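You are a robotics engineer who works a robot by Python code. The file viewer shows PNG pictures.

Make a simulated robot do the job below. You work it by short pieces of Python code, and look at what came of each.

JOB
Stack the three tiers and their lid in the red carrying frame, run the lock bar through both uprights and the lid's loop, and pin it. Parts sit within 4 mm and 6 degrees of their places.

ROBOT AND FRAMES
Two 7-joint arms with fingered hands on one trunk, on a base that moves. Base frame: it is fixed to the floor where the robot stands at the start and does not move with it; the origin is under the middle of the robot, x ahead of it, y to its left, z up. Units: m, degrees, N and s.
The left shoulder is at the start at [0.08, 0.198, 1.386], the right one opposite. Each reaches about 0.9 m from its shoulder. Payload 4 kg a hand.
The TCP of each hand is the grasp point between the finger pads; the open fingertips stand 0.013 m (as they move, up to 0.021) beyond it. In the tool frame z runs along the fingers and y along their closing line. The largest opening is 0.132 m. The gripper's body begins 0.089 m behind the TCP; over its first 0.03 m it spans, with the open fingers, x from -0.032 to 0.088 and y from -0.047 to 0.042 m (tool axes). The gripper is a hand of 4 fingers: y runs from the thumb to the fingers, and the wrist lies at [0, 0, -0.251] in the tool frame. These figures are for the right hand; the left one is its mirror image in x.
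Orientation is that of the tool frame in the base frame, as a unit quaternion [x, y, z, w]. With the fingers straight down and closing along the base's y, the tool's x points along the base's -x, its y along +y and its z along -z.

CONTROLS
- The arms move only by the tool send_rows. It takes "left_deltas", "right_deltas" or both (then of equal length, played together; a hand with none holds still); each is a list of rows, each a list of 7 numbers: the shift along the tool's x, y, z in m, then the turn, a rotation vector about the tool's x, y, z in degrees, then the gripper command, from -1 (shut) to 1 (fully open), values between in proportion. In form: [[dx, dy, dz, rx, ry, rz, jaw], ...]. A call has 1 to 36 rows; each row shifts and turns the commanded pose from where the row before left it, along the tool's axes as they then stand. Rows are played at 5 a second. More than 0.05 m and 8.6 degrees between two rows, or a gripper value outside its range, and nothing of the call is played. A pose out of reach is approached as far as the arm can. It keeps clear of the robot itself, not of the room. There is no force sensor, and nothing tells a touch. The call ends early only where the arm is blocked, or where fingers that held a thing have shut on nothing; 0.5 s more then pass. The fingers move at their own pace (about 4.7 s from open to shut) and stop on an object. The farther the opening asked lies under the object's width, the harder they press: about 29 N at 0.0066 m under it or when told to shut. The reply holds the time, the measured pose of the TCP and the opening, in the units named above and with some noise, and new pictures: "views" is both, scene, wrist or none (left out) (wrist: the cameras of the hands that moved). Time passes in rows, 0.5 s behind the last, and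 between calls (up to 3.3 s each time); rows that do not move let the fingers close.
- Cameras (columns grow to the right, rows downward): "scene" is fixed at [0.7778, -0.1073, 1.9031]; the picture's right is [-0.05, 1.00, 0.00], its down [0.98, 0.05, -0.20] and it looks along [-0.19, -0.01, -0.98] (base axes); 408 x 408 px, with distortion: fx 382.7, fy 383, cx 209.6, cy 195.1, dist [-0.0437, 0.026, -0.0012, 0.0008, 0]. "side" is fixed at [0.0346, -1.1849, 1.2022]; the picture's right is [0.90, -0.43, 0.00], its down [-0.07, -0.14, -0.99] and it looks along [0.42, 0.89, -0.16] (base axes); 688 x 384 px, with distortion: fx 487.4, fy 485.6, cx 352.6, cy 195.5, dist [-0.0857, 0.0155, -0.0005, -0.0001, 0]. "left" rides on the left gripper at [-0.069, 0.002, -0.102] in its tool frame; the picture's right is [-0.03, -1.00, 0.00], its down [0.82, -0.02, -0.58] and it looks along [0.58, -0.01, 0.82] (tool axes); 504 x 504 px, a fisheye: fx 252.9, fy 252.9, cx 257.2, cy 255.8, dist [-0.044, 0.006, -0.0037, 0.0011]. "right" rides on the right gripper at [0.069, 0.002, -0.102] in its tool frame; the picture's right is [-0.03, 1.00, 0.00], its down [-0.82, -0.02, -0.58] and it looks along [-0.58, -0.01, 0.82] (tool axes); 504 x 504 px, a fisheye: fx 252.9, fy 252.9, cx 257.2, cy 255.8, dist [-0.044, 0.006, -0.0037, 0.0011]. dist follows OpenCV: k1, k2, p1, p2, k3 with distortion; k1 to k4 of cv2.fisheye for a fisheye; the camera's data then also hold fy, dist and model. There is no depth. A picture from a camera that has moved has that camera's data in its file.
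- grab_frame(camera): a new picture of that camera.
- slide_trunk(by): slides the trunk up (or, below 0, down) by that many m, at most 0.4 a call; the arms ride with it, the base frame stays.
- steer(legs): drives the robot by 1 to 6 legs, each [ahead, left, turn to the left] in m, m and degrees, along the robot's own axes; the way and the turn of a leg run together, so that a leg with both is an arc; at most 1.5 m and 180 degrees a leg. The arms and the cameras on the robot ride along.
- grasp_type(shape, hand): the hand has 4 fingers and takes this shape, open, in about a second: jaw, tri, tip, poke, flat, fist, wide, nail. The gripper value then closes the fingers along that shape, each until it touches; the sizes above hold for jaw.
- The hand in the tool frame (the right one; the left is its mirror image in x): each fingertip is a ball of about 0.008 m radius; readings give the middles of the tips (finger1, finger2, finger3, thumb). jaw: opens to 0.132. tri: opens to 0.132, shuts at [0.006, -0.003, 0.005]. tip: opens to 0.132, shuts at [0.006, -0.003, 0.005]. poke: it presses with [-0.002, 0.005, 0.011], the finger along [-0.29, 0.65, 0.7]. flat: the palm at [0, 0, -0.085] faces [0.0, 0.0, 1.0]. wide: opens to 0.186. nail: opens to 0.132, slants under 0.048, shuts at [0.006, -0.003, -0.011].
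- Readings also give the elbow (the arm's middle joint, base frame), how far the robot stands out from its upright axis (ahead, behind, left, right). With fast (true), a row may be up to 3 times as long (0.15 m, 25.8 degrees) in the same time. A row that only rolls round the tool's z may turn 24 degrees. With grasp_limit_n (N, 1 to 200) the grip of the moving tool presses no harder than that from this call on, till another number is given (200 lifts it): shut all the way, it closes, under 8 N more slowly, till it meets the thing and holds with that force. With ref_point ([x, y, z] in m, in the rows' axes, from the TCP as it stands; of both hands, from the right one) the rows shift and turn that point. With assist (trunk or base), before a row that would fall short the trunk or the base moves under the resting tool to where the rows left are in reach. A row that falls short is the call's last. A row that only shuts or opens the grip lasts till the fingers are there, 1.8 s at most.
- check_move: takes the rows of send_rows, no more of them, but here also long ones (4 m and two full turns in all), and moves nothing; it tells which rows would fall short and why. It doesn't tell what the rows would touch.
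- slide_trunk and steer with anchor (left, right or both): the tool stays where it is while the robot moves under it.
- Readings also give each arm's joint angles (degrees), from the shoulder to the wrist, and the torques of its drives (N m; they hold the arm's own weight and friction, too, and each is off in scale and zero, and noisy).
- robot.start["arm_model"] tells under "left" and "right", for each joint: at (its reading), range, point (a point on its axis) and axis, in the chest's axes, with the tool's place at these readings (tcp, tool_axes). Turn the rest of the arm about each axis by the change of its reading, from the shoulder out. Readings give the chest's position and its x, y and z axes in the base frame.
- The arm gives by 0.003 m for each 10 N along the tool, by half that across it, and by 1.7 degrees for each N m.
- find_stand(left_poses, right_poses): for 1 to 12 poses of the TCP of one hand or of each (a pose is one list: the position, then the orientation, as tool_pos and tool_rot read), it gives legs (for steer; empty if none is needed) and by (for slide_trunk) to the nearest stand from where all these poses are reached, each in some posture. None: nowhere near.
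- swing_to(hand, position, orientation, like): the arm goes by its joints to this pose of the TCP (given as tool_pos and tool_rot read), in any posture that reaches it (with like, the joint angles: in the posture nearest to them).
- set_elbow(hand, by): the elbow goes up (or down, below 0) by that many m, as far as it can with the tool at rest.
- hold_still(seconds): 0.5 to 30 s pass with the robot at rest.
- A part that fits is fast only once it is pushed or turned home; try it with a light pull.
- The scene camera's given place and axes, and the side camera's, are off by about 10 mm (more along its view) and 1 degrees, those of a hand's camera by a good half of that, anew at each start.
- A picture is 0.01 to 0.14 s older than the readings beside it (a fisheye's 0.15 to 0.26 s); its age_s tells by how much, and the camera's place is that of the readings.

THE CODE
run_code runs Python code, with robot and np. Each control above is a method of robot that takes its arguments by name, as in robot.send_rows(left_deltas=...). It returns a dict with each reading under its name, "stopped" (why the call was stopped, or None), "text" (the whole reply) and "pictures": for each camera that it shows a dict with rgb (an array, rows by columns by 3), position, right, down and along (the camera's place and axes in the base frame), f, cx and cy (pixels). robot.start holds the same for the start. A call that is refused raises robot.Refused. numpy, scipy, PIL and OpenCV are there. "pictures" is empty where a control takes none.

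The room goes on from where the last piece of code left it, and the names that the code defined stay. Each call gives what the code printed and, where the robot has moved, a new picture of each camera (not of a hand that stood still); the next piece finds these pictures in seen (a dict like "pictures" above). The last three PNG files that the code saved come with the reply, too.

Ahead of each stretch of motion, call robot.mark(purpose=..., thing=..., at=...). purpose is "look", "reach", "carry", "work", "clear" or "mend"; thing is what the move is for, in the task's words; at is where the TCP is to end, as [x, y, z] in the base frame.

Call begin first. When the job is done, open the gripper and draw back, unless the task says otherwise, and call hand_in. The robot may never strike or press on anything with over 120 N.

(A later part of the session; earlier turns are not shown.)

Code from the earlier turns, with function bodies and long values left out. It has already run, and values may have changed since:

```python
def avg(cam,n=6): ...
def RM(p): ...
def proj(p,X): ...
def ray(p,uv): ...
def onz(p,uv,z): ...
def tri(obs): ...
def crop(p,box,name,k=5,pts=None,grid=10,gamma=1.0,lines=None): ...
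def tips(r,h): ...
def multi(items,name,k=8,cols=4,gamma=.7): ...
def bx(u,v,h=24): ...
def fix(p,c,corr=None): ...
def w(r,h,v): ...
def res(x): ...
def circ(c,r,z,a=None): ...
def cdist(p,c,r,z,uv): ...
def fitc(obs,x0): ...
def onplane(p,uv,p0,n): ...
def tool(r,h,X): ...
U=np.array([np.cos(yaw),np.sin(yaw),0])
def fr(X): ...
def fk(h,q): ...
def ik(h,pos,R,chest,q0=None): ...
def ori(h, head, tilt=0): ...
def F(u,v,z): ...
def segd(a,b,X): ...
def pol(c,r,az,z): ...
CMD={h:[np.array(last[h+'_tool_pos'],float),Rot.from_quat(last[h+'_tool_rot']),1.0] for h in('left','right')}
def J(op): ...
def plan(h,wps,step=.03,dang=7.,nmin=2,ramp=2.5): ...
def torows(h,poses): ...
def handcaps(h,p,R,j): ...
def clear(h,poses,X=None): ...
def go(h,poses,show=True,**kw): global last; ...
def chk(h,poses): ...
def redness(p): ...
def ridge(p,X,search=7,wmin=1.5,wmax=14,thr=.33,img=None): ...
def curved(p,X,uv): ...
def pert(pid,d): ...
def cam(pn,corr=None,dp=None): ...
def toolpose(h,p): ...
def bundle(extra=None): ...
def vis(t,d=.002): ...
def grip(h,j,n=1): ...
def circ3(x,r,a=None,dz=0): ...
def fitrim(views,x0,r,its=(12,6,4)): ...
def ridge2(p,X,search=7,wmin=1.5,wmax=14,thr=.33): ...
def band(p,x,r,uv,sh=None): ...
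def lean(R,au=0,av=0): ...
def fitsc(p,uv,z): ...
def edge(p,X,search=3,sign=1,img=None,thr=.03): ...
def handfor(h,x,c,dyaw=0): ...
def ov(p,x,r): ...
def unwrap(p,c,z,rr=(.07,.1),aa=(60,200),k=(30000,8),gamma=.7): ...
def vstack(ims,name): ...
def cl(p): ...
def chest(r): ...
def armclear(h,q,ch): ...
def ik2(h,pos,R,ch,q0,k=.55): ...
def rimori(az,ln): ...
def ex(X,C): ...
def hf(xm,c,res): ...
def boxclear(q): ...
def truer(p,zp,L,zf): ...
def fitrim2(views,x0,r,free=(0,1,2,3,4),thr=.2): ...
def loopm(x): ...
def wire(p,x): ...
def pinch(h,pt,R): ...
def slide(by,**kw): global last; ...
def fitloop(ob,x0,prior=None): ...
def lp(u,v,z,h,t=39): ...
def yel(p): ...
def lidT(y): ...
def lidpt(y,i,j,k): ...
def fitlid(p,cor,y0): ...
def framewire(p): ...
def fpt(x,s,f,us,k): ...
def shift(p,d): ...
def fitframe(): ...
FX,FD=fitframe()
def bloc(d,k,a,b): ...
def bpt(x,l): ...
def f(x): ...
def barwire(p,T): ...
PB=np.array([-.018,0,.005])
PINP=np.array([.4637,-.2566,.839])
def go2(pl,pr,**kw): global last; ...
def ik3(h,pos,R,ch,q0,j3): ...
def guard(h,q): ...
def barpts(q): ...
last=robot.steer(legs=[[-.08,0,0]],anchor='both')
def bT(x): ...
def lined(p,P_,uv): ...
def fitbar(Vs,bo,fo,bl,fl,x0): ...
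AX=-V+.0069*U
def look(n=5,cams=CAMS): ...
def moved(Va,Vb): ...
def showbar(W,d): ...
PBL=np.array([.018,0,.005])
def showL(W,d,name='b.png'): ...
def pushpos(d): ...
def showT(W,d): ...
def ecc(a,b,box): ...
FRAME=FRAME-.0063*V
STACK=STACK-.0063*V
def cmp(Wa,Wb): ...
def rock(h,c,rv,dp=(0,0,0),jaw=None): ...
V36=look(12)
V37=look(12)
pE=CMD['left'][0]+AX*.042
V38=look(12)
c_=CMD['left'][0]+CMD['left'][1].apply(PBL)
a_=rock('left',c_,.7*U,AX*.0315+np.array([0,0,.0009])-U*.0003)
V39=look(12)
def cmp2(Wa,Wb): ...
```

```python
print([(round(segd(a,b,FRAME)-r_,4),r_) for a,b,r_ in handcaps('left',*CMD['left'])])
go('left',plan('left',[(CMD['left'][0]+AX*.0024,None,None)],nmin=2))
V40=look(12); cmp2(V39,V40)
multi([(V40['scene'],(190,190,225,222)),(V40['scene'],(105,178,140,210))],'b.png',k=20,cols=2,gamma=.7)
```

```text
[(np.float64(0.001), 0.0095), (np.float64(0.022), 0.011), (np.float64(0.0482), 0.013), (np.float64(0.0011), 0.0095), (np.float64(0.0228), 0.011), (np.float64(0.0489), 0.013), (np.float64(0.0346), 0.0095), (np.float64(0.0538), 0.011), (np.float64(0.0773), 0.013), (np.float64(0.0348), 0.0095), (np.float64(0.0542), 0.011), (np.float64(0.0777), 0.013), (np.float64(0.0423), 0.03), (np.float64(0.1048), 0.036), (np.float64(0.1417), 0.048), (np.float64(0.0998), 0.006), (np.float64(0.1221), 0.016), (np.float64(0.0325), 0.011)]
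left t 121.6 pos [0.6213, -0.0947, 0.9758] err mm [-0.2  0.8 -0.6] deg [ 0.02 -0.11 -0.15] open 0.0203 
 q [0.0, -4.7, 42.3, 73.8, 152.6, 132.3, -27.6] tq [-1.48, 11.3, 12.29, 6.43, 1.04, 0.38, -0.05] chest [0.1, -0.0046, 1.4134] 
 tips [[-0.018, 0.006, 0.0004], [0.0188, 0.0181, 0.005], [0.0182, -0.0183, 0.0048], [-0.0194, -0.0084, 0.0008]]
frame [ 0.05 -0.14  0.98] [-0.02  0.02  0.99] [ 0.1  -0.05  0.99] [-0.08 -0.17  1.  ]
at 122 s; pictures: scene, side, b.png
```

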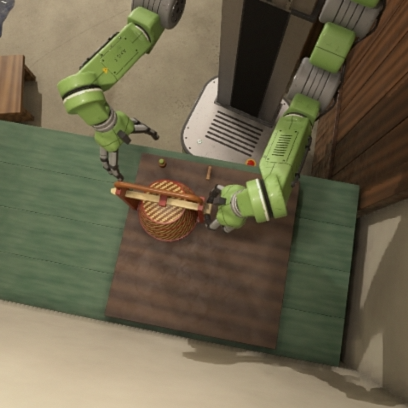

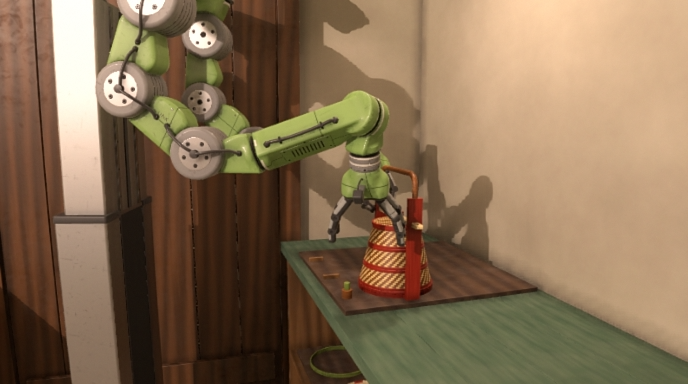

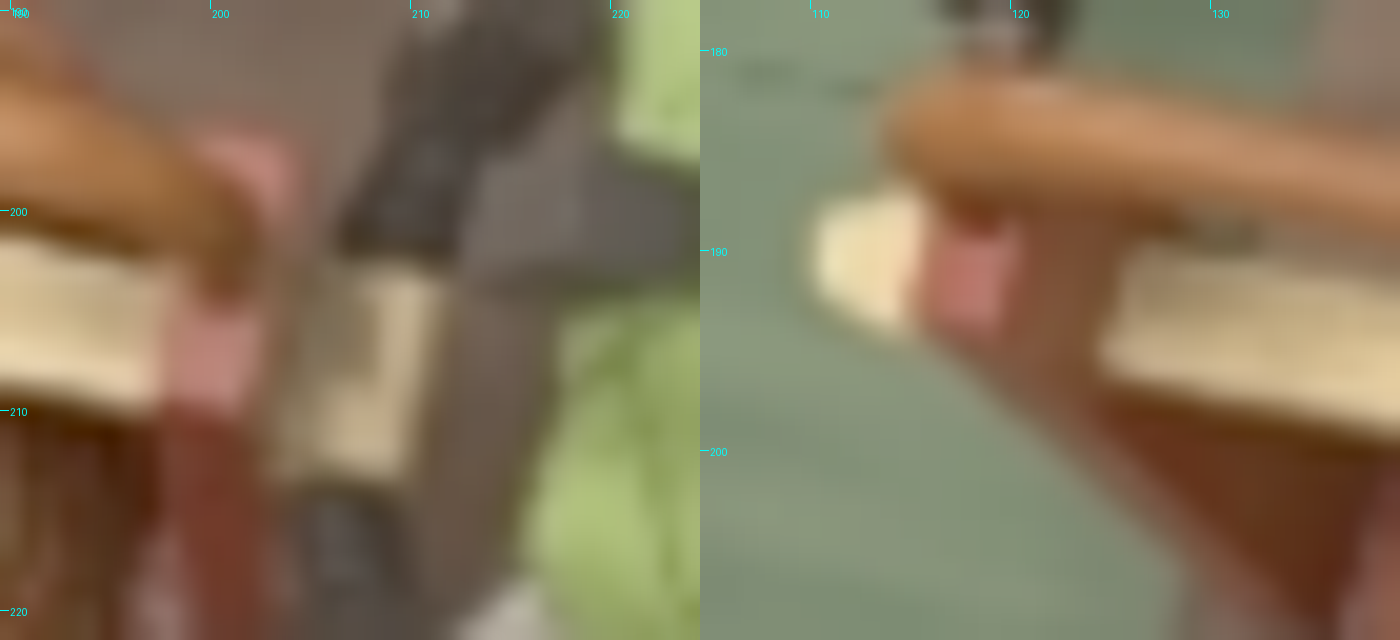

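```python
L=V40['left']
T=bT(np.r_[-.0005,.103,.9775,.0069,0,0])
multi([(L,(205,250,295,325)),(L,(205,250,295,325),None,barwire(L,T)+framewire(L)),(V40['side'],(380,195,445,250)),(V40['side'],(380,195,445,250),None,barwire(shift(V40['side'],FD['sd']),T))],'a.png',k=10,cols=2,gamma=.55)
psc=shift(V40['scene'],FD['sc'])
multi([(V40['scene'],(105,178,225,222),None,barwire(psc,T)+framewire(psc))],'b.png',k=14,cols=1,gamma=.7)
```

```text
at 122 s; pictures: a.png, b.png
```

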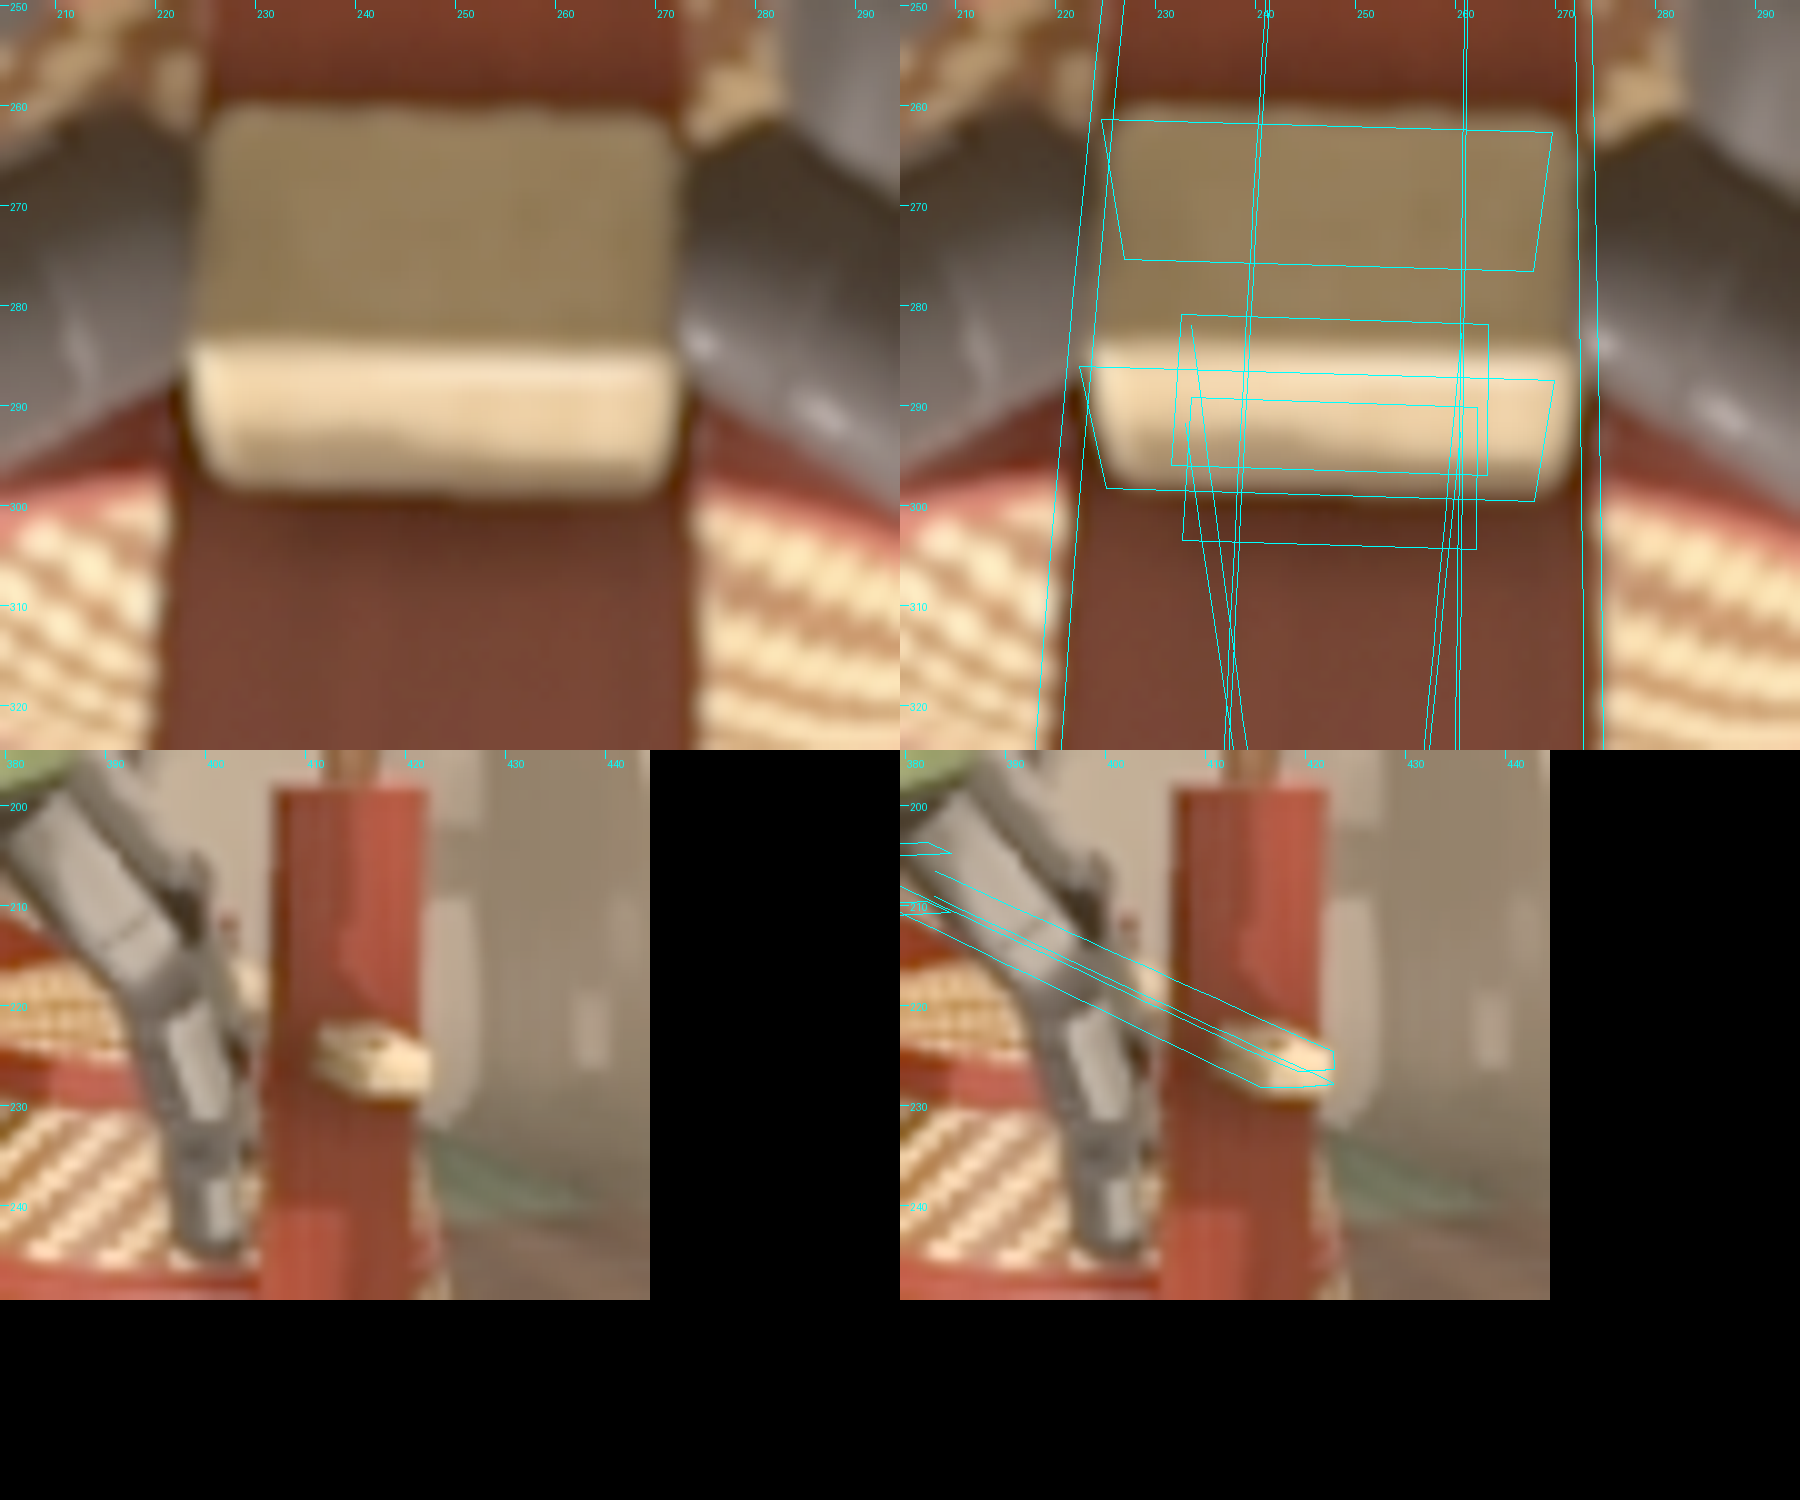

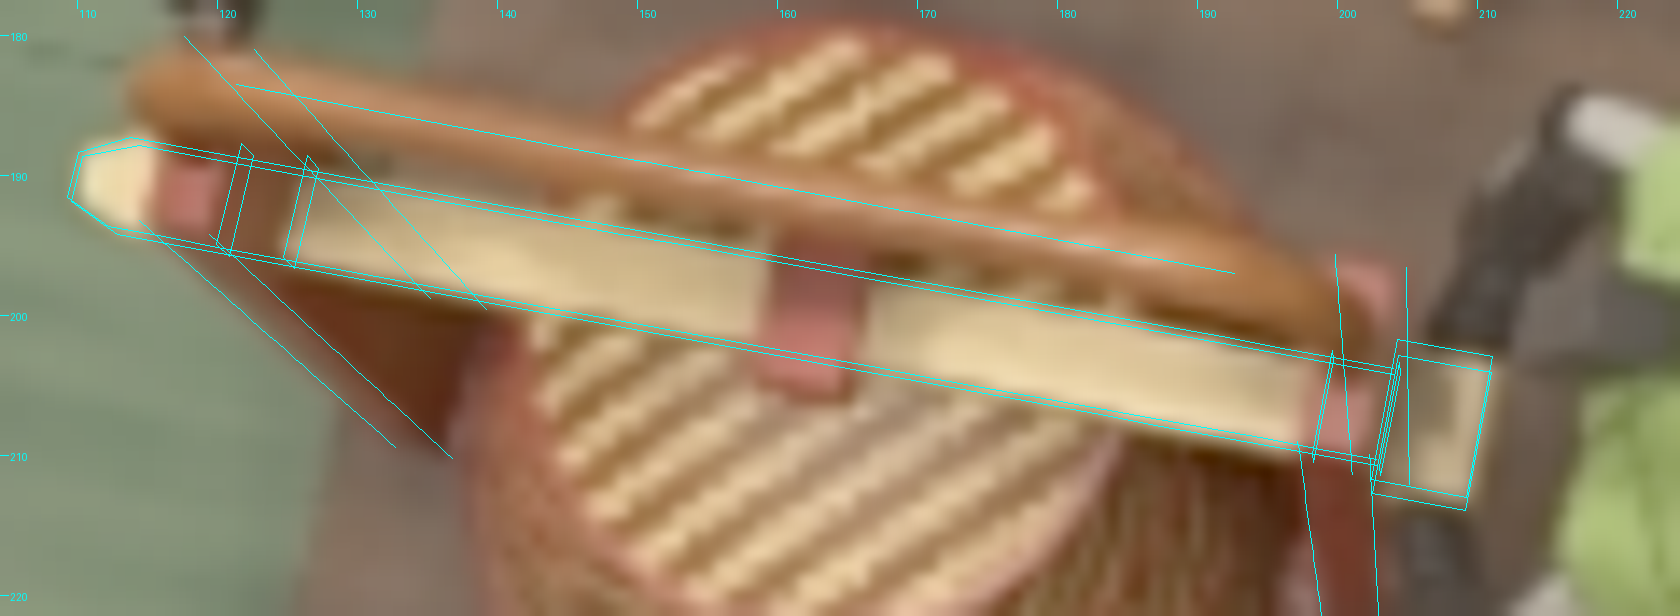

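```python
p0,R0,_=CMD['left']; pL=p0-AX*.11+np.array([0,0,.04])
robot.mark(purpose='clear',thing='lock bar',at=list(map(float,pL)))
go('left',[(p0,R0,J(.04))],show=False)
go('left',plan('left',[(p0-AX*.03+[0,0,.003],None,J(.05)),(pL,None,J(.07))],step=.03))
V41=look(10)
print('frame',ecc(V40['scene'],V41['scene'],(108,176,123,188)),ecc(V40['scene'],V41['scene'],(150,230,190,246)),'tip',ecc(V40['scene'],V41['scene'],(106,186,114,197)))
Rr=V41['right']
multi([(Rr,(295,140,340,190),proj(Rr,[[PINP[0],PINP[1],.8445]])),(V41['scene'],(190,190,225,222)),(V41['side'],(335,275,360,305))],'a.png',k=16,cols=3,gamma=.7)
print(onz(Rr,(316.5,174.8),.8445))
for hd in (55,45,35):
    R=ori('right',hd,17); g=np.array(PINP)-R.apply(PB)
    ps=plan('right',[(g+[0,0,.045],R,J(.04)),(g,R,J(.035))])
    print(hd,clear('right',ps).min(),clear('right',ps,STACK).min()); chk('right',ps)
print(last['right_joint angles'])
```

```text
left t 124.3 pos [0.6356, 0.0139, 1.0145] err mm [-0.1  0.4 -1.9] deg [-0.14 -0.07  0.01] open 0.0694 
 q [15.4, -11.6, 56.2, 70.6, 141.3, 150.1, -53.2] tq [-0.63, 9.14, 12.45, 5.74, 0.41, 0.28, -0.13] chest [0.1, -0.0046, 1.4134] 
 tips [[-0.019, 0.0434, 0.0052], [0.0188, 0.0415, 0.0055], [0.0184, -0.0426, 0.0051], [-0.0182, -0.0431, 0.0051]]
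frame [-0.15 -0.21  0.98] [ 0.01 -0.01  0.99] tip [ 0.08 -0.03  1.  ]
[[ 0.4633 -0.2567  0.8445]]
55 0.021157000551456674 0.03269806204608315
7 every row is in reach
right fingertips at the last pose, as now bent (base frame): [[0.386, -0.244, 0.829], [0.406, -0.216, 0.84], [0.521, -0.296, 0.839], [0.501, -0.324, 0.828]]
45 0.021907612206503037 0.036742533674141375
7 every row is in reach
right fingertips at the last pose, as now bent (base frame): [[0.39, -0.231, 0.829], [0.414, -0.206, 0.84], [0.513, -0.306, 0.84], [0.489, -0.33, 0.828]]
35 0.022595237859350234 0.040680617412542516
7 every row is in reach
right fingertips at the last pose, as now bent (base frame): [[0.395, -0.218, 0.829], [0.424, -0.199, 0.84], [0.504, -0.314, 0.839], [0.476, -0.333, 0.828]]
[3.2, -18.7, 54.9, 73.5, 147.5, 134.3, -34.4]
at 124 s; pictures: scene, left, side
```

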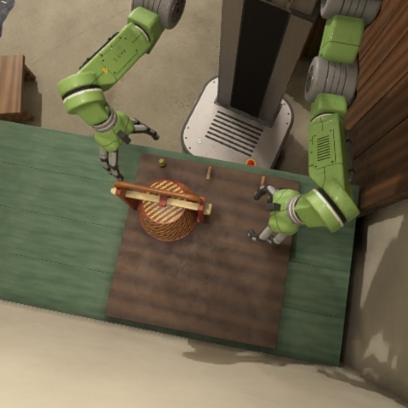

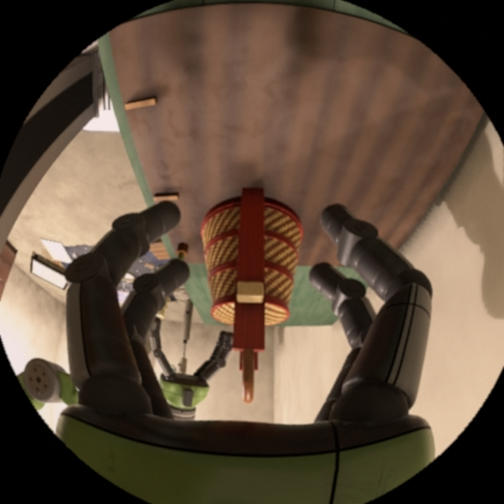

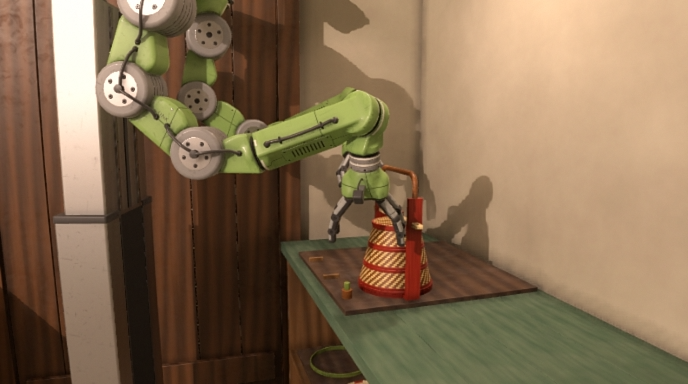

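```python
PINP=np.array([.4635,-.2567,.839])
RP=ori('right',55,17); gP=PINP-RP.apply(PB)
ps=plan('right',[(gP+[0,0,.07],RP,None),(gP+[0,0,.025],RP,None)],step=.011)
op=[max(.036,.1247-.0052*(i+1)) for i in range(len(ps))]
pc=[(p,R,J(o)) for (p,R,j),o in zip(ps,op)]
print(len(ps),clear('right',pc).round(3),clear('right',pc,STACK).round(3))
ps=[(p,R,J(.036)) for p,R,j in ps]
robot.mark(purpose='reach',thing='pin',at=list(map(float,gP)))
go('right',ps+ps[-1:])
V42=look(8)
Rr=V42['right']; tp=tips(last,'right')
multi([(Rr,(190,190,310,310),proj(Rr,np.vstack([[PINP[0],PINP[1],.8445],tp]))),(V42['side'],(310,245,390,310),proj(V42['side'],np.vstack([[PINP[0],PINP[1],.8445],tp])))],'c.png',k=8,cols=2,gamma=.7)
```

```text
14 [0.019 0.023 0.031 0.038 0.045 0.053 0.06  0.065 0.069 0.071 0.074 0.076 0.077 0.078] [0.059 0.055 0.053 0.05  0.045 0.043 0.04  0.039 0.041 0.039 0.036 0.034 0.036 0.038]
right t 128.0 pos [0.4536, -0.27, 0.8642] err mm [0.8 2.  0.7] deg [ 0.09  0.07 -0.19] open 0.0361 
 q [-1.7, -22.1, 40.3, 77.8, 160.1, 111.5, -20.2] tq [-0.13, 5.54, 9.49, 6.21, 0.26, 0.12, -0.08] chest [0.0998, -0.0045, 1.4134] 
 tips [[0.018, 0.0253, 0.005], [-0.0178, 0.0267, 0.0055], [-0.0188, -0.026, 0.0048], [0.0178, -0.0259, 0.0051]]
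at 128 s; pictures: scene, right, side, c.png
```

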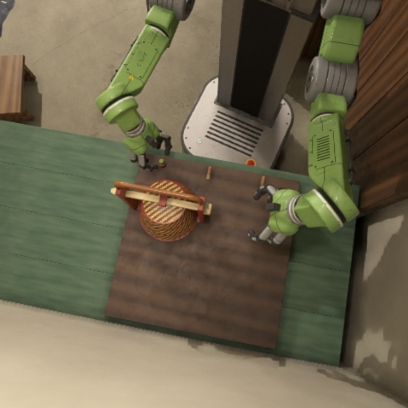

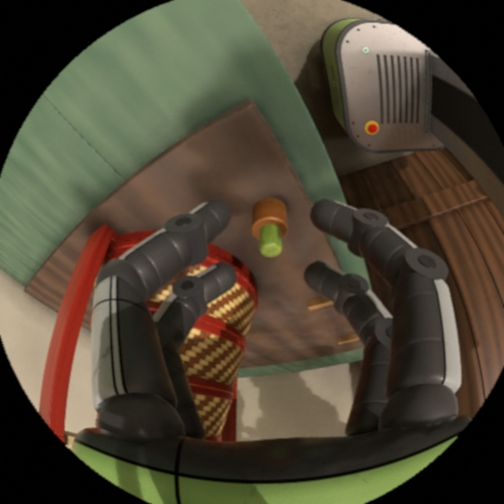

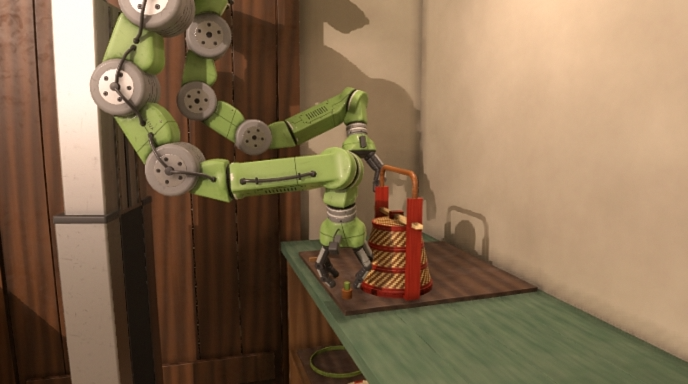

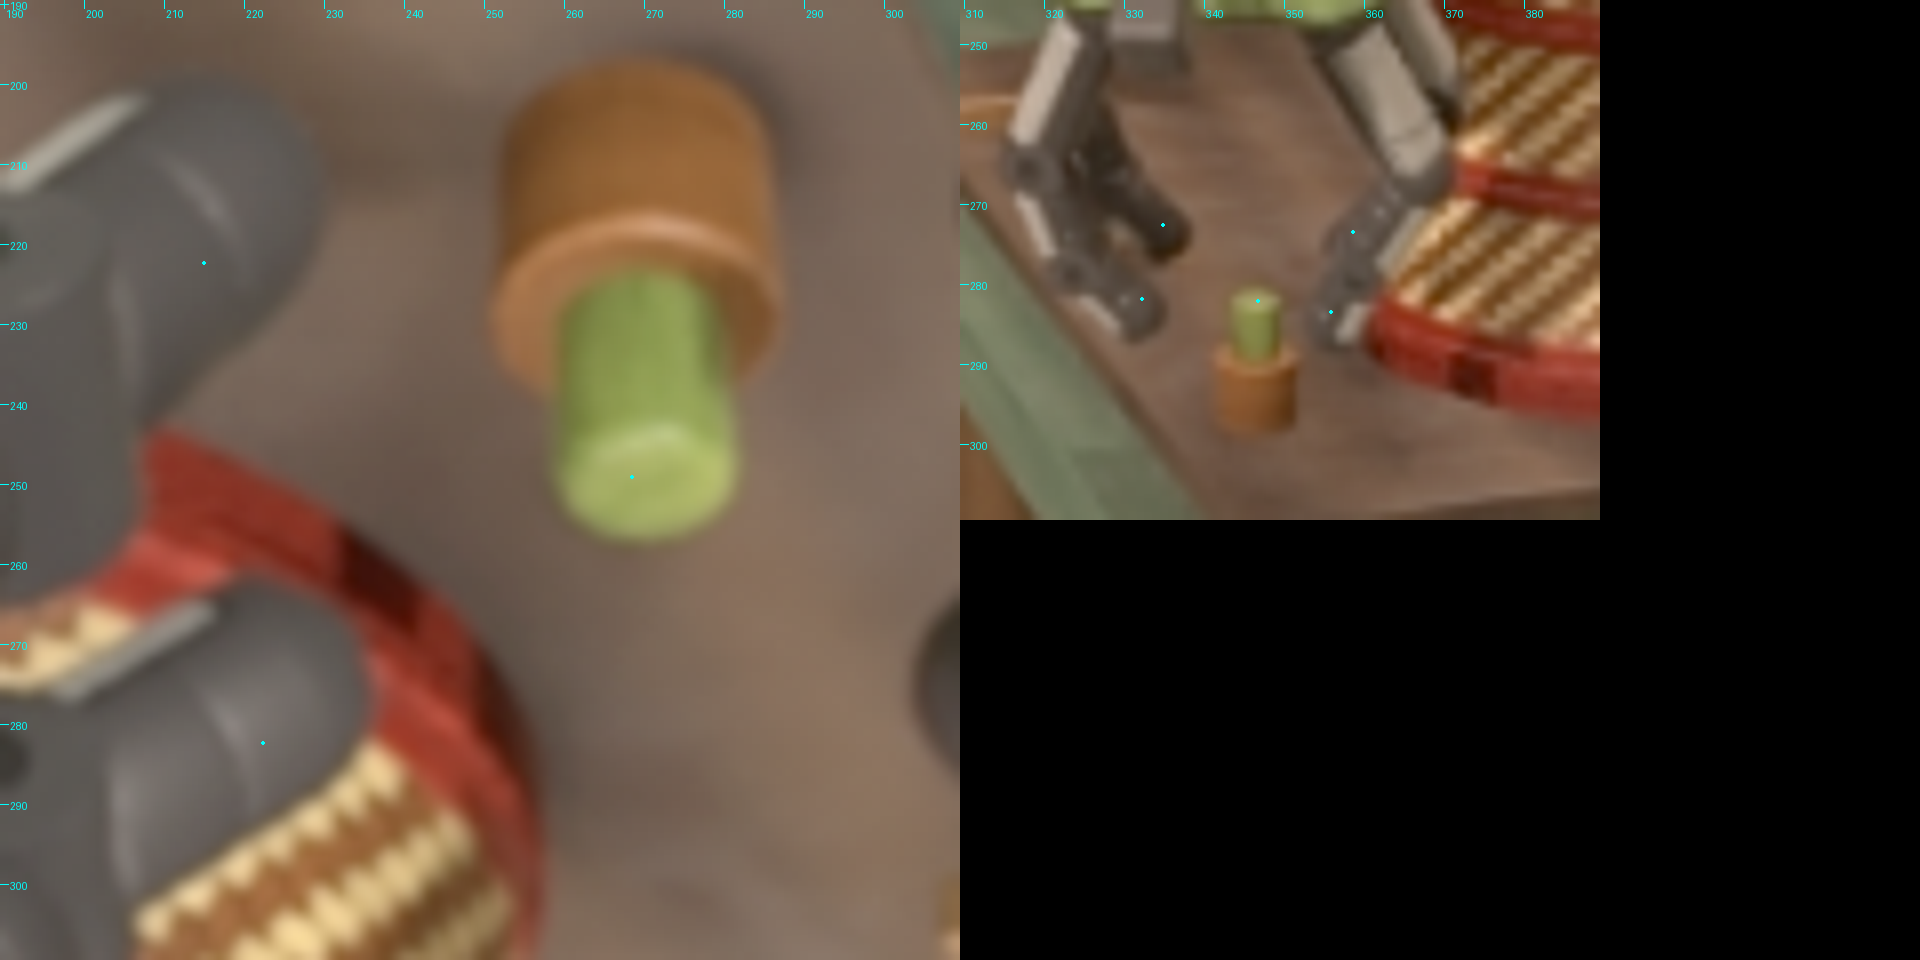

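```python
X,res=tri([(V41['right'],(316.6,174.6)),(V42['right'],(270.3,249.2)),(V42['side'],(346.4,281.8))]); print(X,res)
def tcp_of(p,h):
    # mean TCP pose from an averaged, calibrated hand picture
    return None
rs=[robot.grab_frame(camera='right') for i in range(12)]
pm=np.mean([r['right_tool_pos'] for r in rs],0); print('bias',((pm-CMD['right'][0])*1000).round(2))
X2=onz(V42['right'],(270.3,249.2),.8445)[0]; print(X2)
PINP=np.r_[X2[:2],.8403]; gP=PINP-RP.apply(PB)-(pm-CMD['right'][0])*.7
robot.mark(purpose='reach',thing='pin',at=list(map(float,gP)))
ps=plan('right',[(gP,RP,J(.026))],step=.009,ramp=2)
go('right',ps+ps[-1:])
V43=look(8)
Rr=V43['right']; tp=tips(last,'right')
multi([(Rr,(210,190,330,310),proj(Rr,np.vstack([[PINP[0],PINP[1],.8445],tp]))),(V43['side'],(310,255,390,320),proj(V43['side'],np.vstack([[PINP[0],PINP[1],.8445],tp])))],'c.png',k=8,cols=2,gamma=.7)
multi([(V43['scene'],(140,140,185,185))],'d.png',k=16,cols=1,gamma=.6)
```

```text
[ 0.4625 -0.2571  0.8454] [array([0.6, 0.1]), array([-0.7,  0.2]), array([0. , 0.1])]
Traceback (most recent call last):
  File "code100", line 6, in <module>
    pm=np.mean([r['right_tool_pos'] for r in rs],0); print('bias',((pm-CMD['right'][0])*1000).round(2))
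                ~^^^^^^^^^^^^^^^^^^
KeyError: 'right_tool_pos'
at 128 s; pictures: none, as the robot has not moved
```

```python
def camoff(p,P0,R): return R.inv().apply(p['position']-P0)
print(camoff(V41['right'],np.array([0.4807,-0.3156,0.9675]),RP),camoff(V40['right'],np.array([0.4807,-0.3156,0.9675]),RP),camoff(V42['right'],CMD['right'][0],RP))
X2=onz(V42['right'],(270.3,249.2),.845)[0]; print(X2)
PINP=np.r_[X2[:2],.8405]; gP=PINP-RP.apply(PB)
robot.mark(purpose='reach',thing='pin',at=list(map(float,gP)))
ps=plan('right',[(gP,RP,J(.026))],step=.009,ramp=2)
go('right',ps+ps[-1:])
V43=look(8)
Rr=V43['right']; tp=tips(last,'right'); print(camoff(Rr,CMD['right'][0],RP))
multi([(Rr,(210,190,330,310),proj(Rr,np.vstack([[PINP[0],PINP[1],.845],tp]))),(V43['side'],(310,255,390,320),proj(V43['side'],np.vstack([[PINP[0],PINP[1],.845],tp])))],'c.png',k=8,cols=2,gamma=.7)
multi([(V43['scene'],(140,140,185,185))],'d.png',k=16,cols=1,gamma=.6)
```

```text
[ 0.0684 -0.0047 -0.0963] [ 0.0682 -0.0044 -0.0963] [ 0.0697 -0.0037 -0.0975]
[ 0.4623 -0.2565  0.845 ]
right t 129.2 pos [0.4511, -0.271, 0.8409] err mm [-0.5  0.8  0.9] deg [ 0.14  0.23 -0.17] open 0.0251 
 q [-1.6, -20.7, 37.4, 75.9, 162.5, 106.9, -19.0] tq [0.03, 5.39, 9.38, 6.18, 0.24, 0.04, -0.04] chest [0.0997, -0.0045, 1.4134] 
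 tips [[0.0179, 0.0209, 0.005], [-0.0187, 0.0211, 0.0053], [-0.0183, -0.0216, 0.0054], [0.019, -0.0214, 0.005]]
[ 0.0686 -0.0035 -0.0984]
at 129 s; pictures: scene, right, side, c.png, d.png
```

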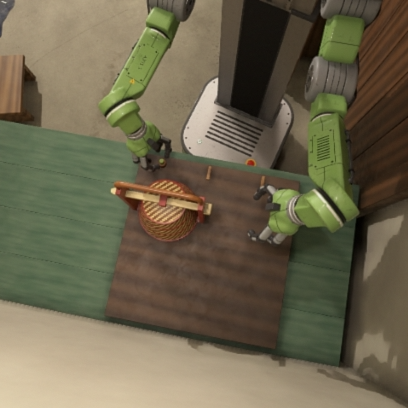

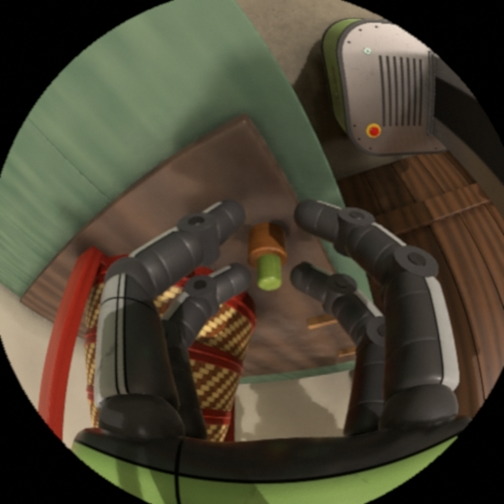

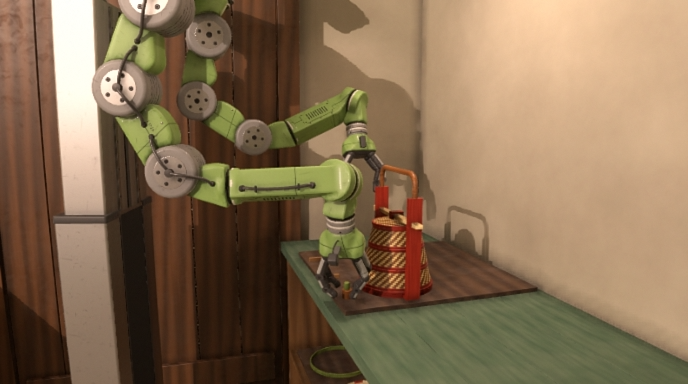

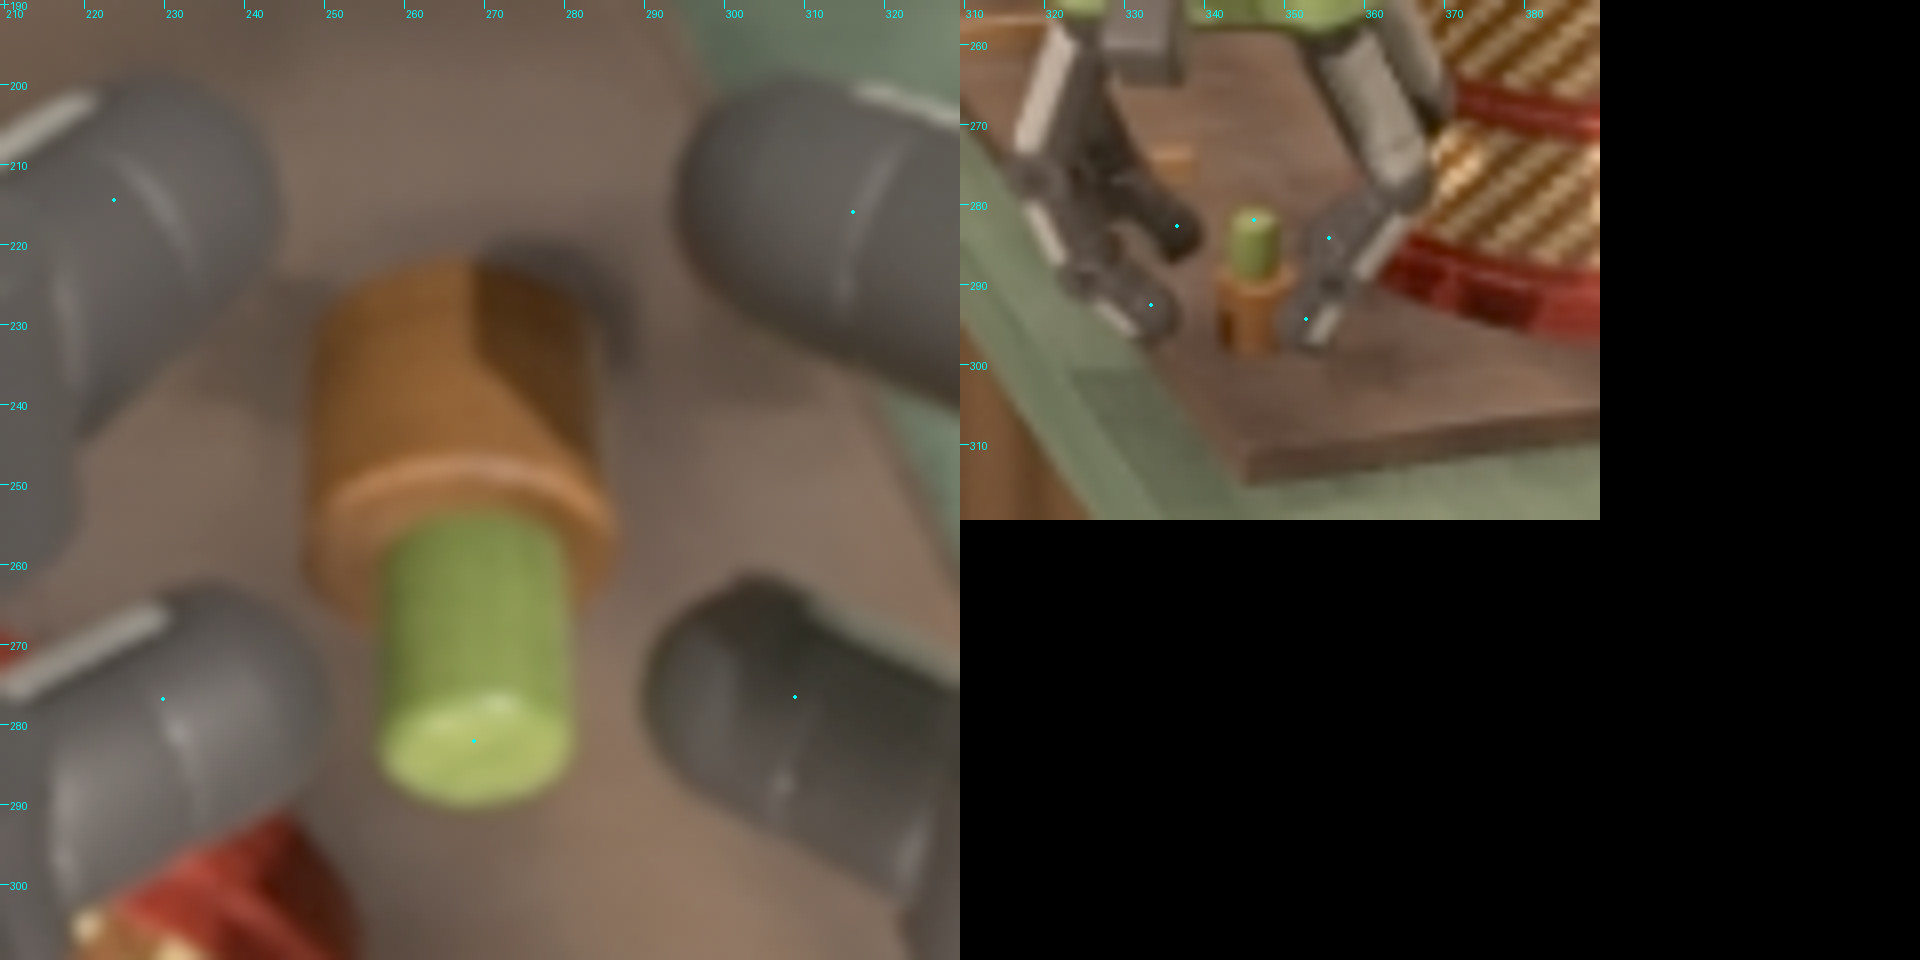

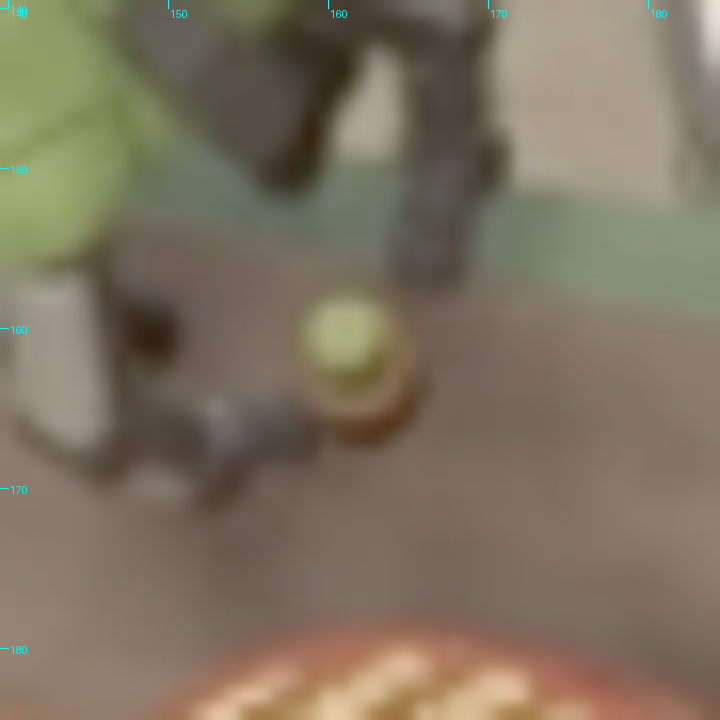

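```python
gP2=gP+RP.apply([0,-.0007,0])+[0,0,-.0013]
go('right',[(gP2,RP,J(.021)),(gP2,RP,J(.003))],grasp_limit_n=10)
V44=look(10)
Rr=V44['right']; print(camoff(Rr,CMD['right'][0],RP))
multi([(Rr,(210,190,330,310)),(V44['side'],(310,255,390,320))],'c.png',k=8,cols=2,gamma=.7)
multi([(V44['scene'],(140,140,185,185))],'d.png',k=16,cols=1,gamma=.6)
```

```text
right t 130.7 pos [0.4521, -0.2709, 0.8395] err mm [-0.1  1.3  0.8] deg [ 0.09  0.07 -0.19] open 0.0033 
 q [-1.6, -20.4, 37.0, 75.6, 162.7, 106.4, -18.9] tq [0.36, 5.03, 8.95, 5.71, 0.23, 0.22, -0.14] chest [0.0998, -0.0045, 1.4134] 
 tips [[0.0179, 0.0096, 0.0052], [-0.0179, 0.0133, 0.0054], [-0.0186, -0.0123, 0.0063], [0.0183, -0.0085, 0.0047]]
[ 0.0685 -0.0039 -0.0963]
at 131 s; pictures: scene, right, side, c.png, d.png
```

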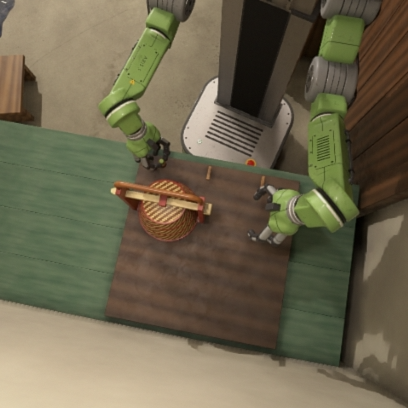

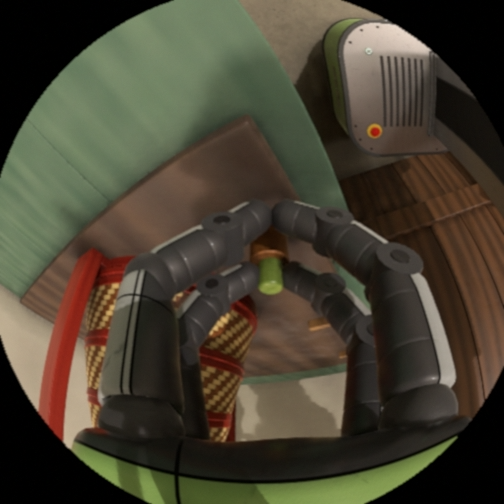

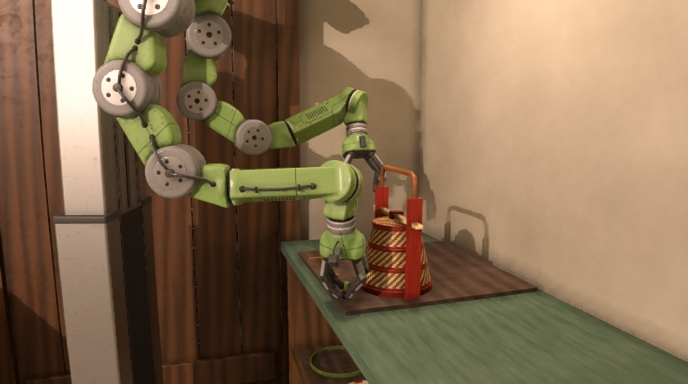

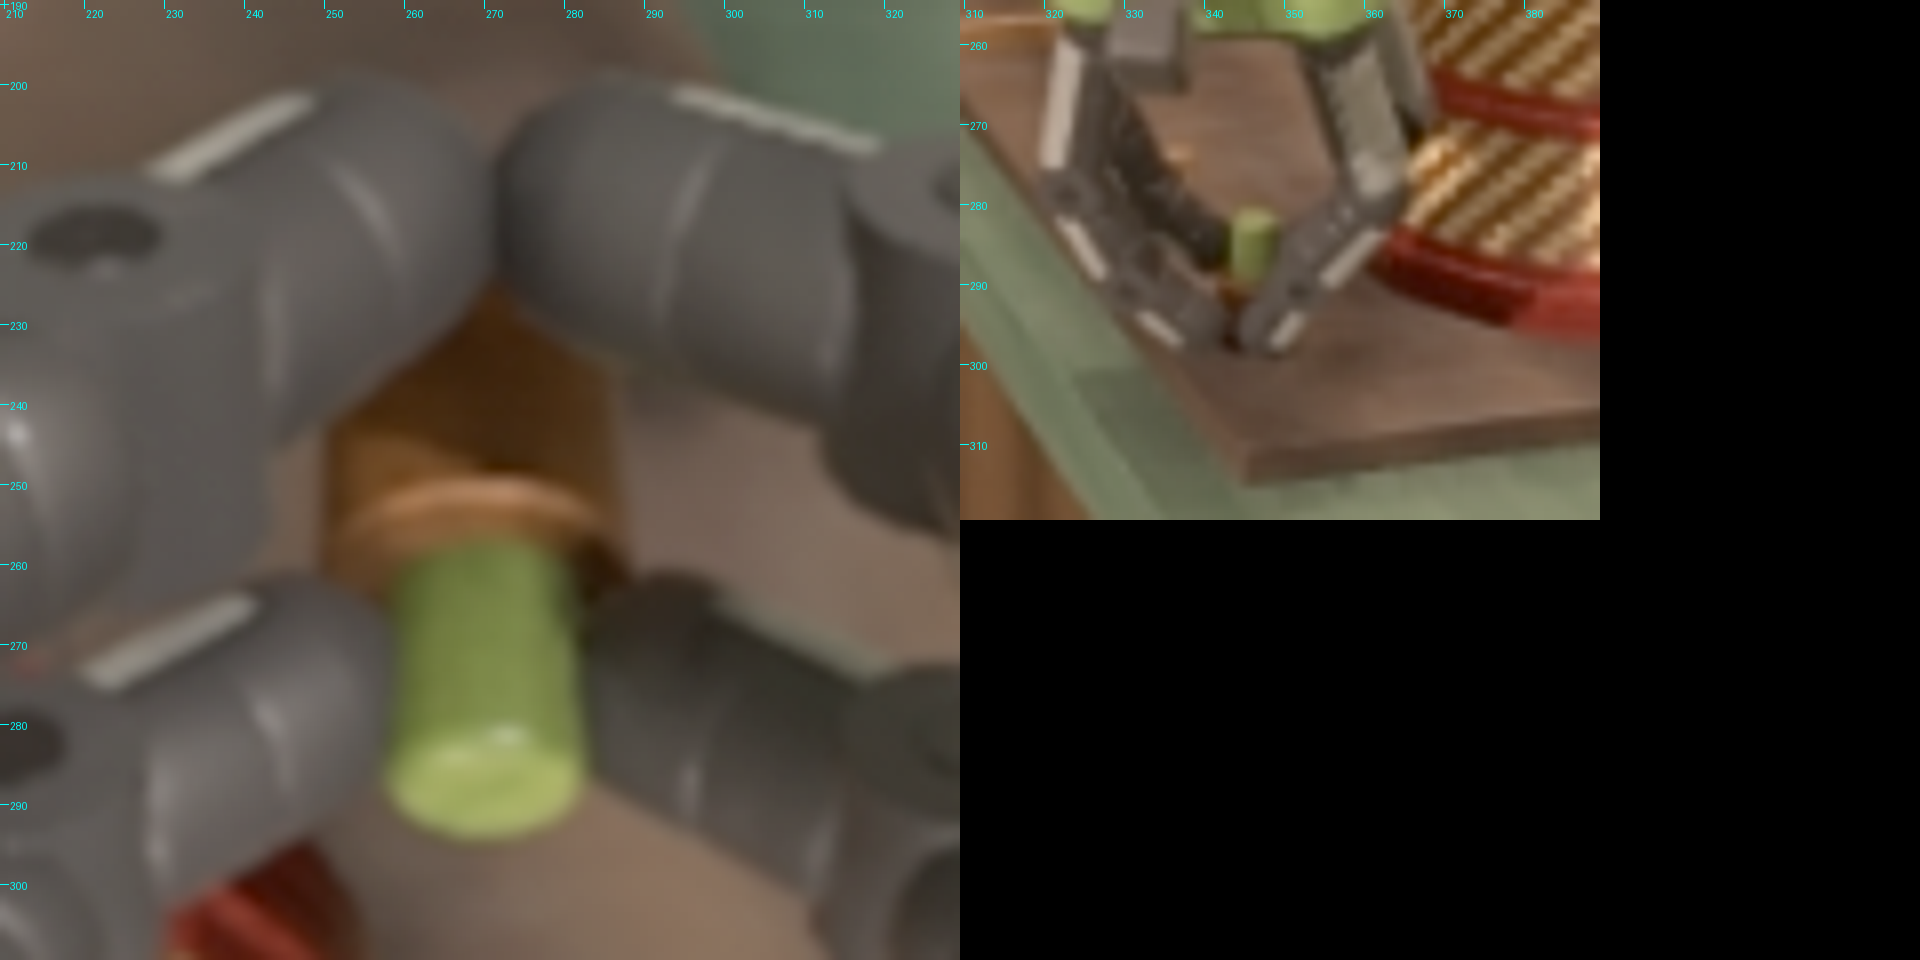

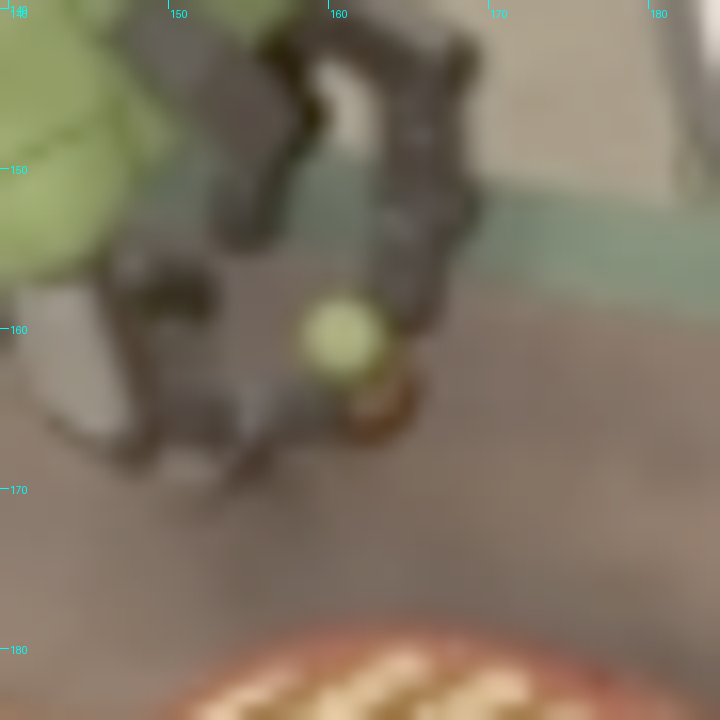

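```python
RI=ori('right',82.6,17)
HOLE=F(.0008,-.1155,.9805)
robot.mark(purpose='carry',thing='pin',at=list(map(float,HOLE+[0,0,.011]-RI.apply(PB))))
ps=plan('right',[(gP2+[0,0,.034],RP,None)],step=.007,ramp=2)
go('right',ps)
V45=look(12)
Rr=V45['right']; print(camoff(Rr,CMD['right'][0],RP))
multi([(Rr,(210,190,330,310)),(V45['side'],(310,245,390,310))],'c.png',k=8,cols=2,gamma=.7)
multi([(V45['scene'],(140,135,185,180)),(V45['left'],(160,235,205,290))],'d.png',k=16,cols=2,gamma=.6)
```

```text
right t 132.4 pos [0.4508, -0.2708, 0.8745] err mm [-1.4  1.4  1.8] deg [ 0.1   0.08 -0.3 ] open 0.0025 
 q [-1.6, -22.8, 41.4, 78.9, 159.0, 113.7, -21.0] tq [0.67, 6.07, 9.49, 5.67, 0.22, 0.16, -0.13] chest [0.0998, -0.0044, 1.4134] 
 tips [[0.0179, 0.0096, 0.0052], [-0.018, 0.0123, 0.0063], [-0.0181, -0.0121, 0.0067], [0.0176, -0.0099, 0.0055]]
[ 0.0673 -0.004  -0.0971]
at 132 s; pictures: scene, right, side, c.png, d.png
```

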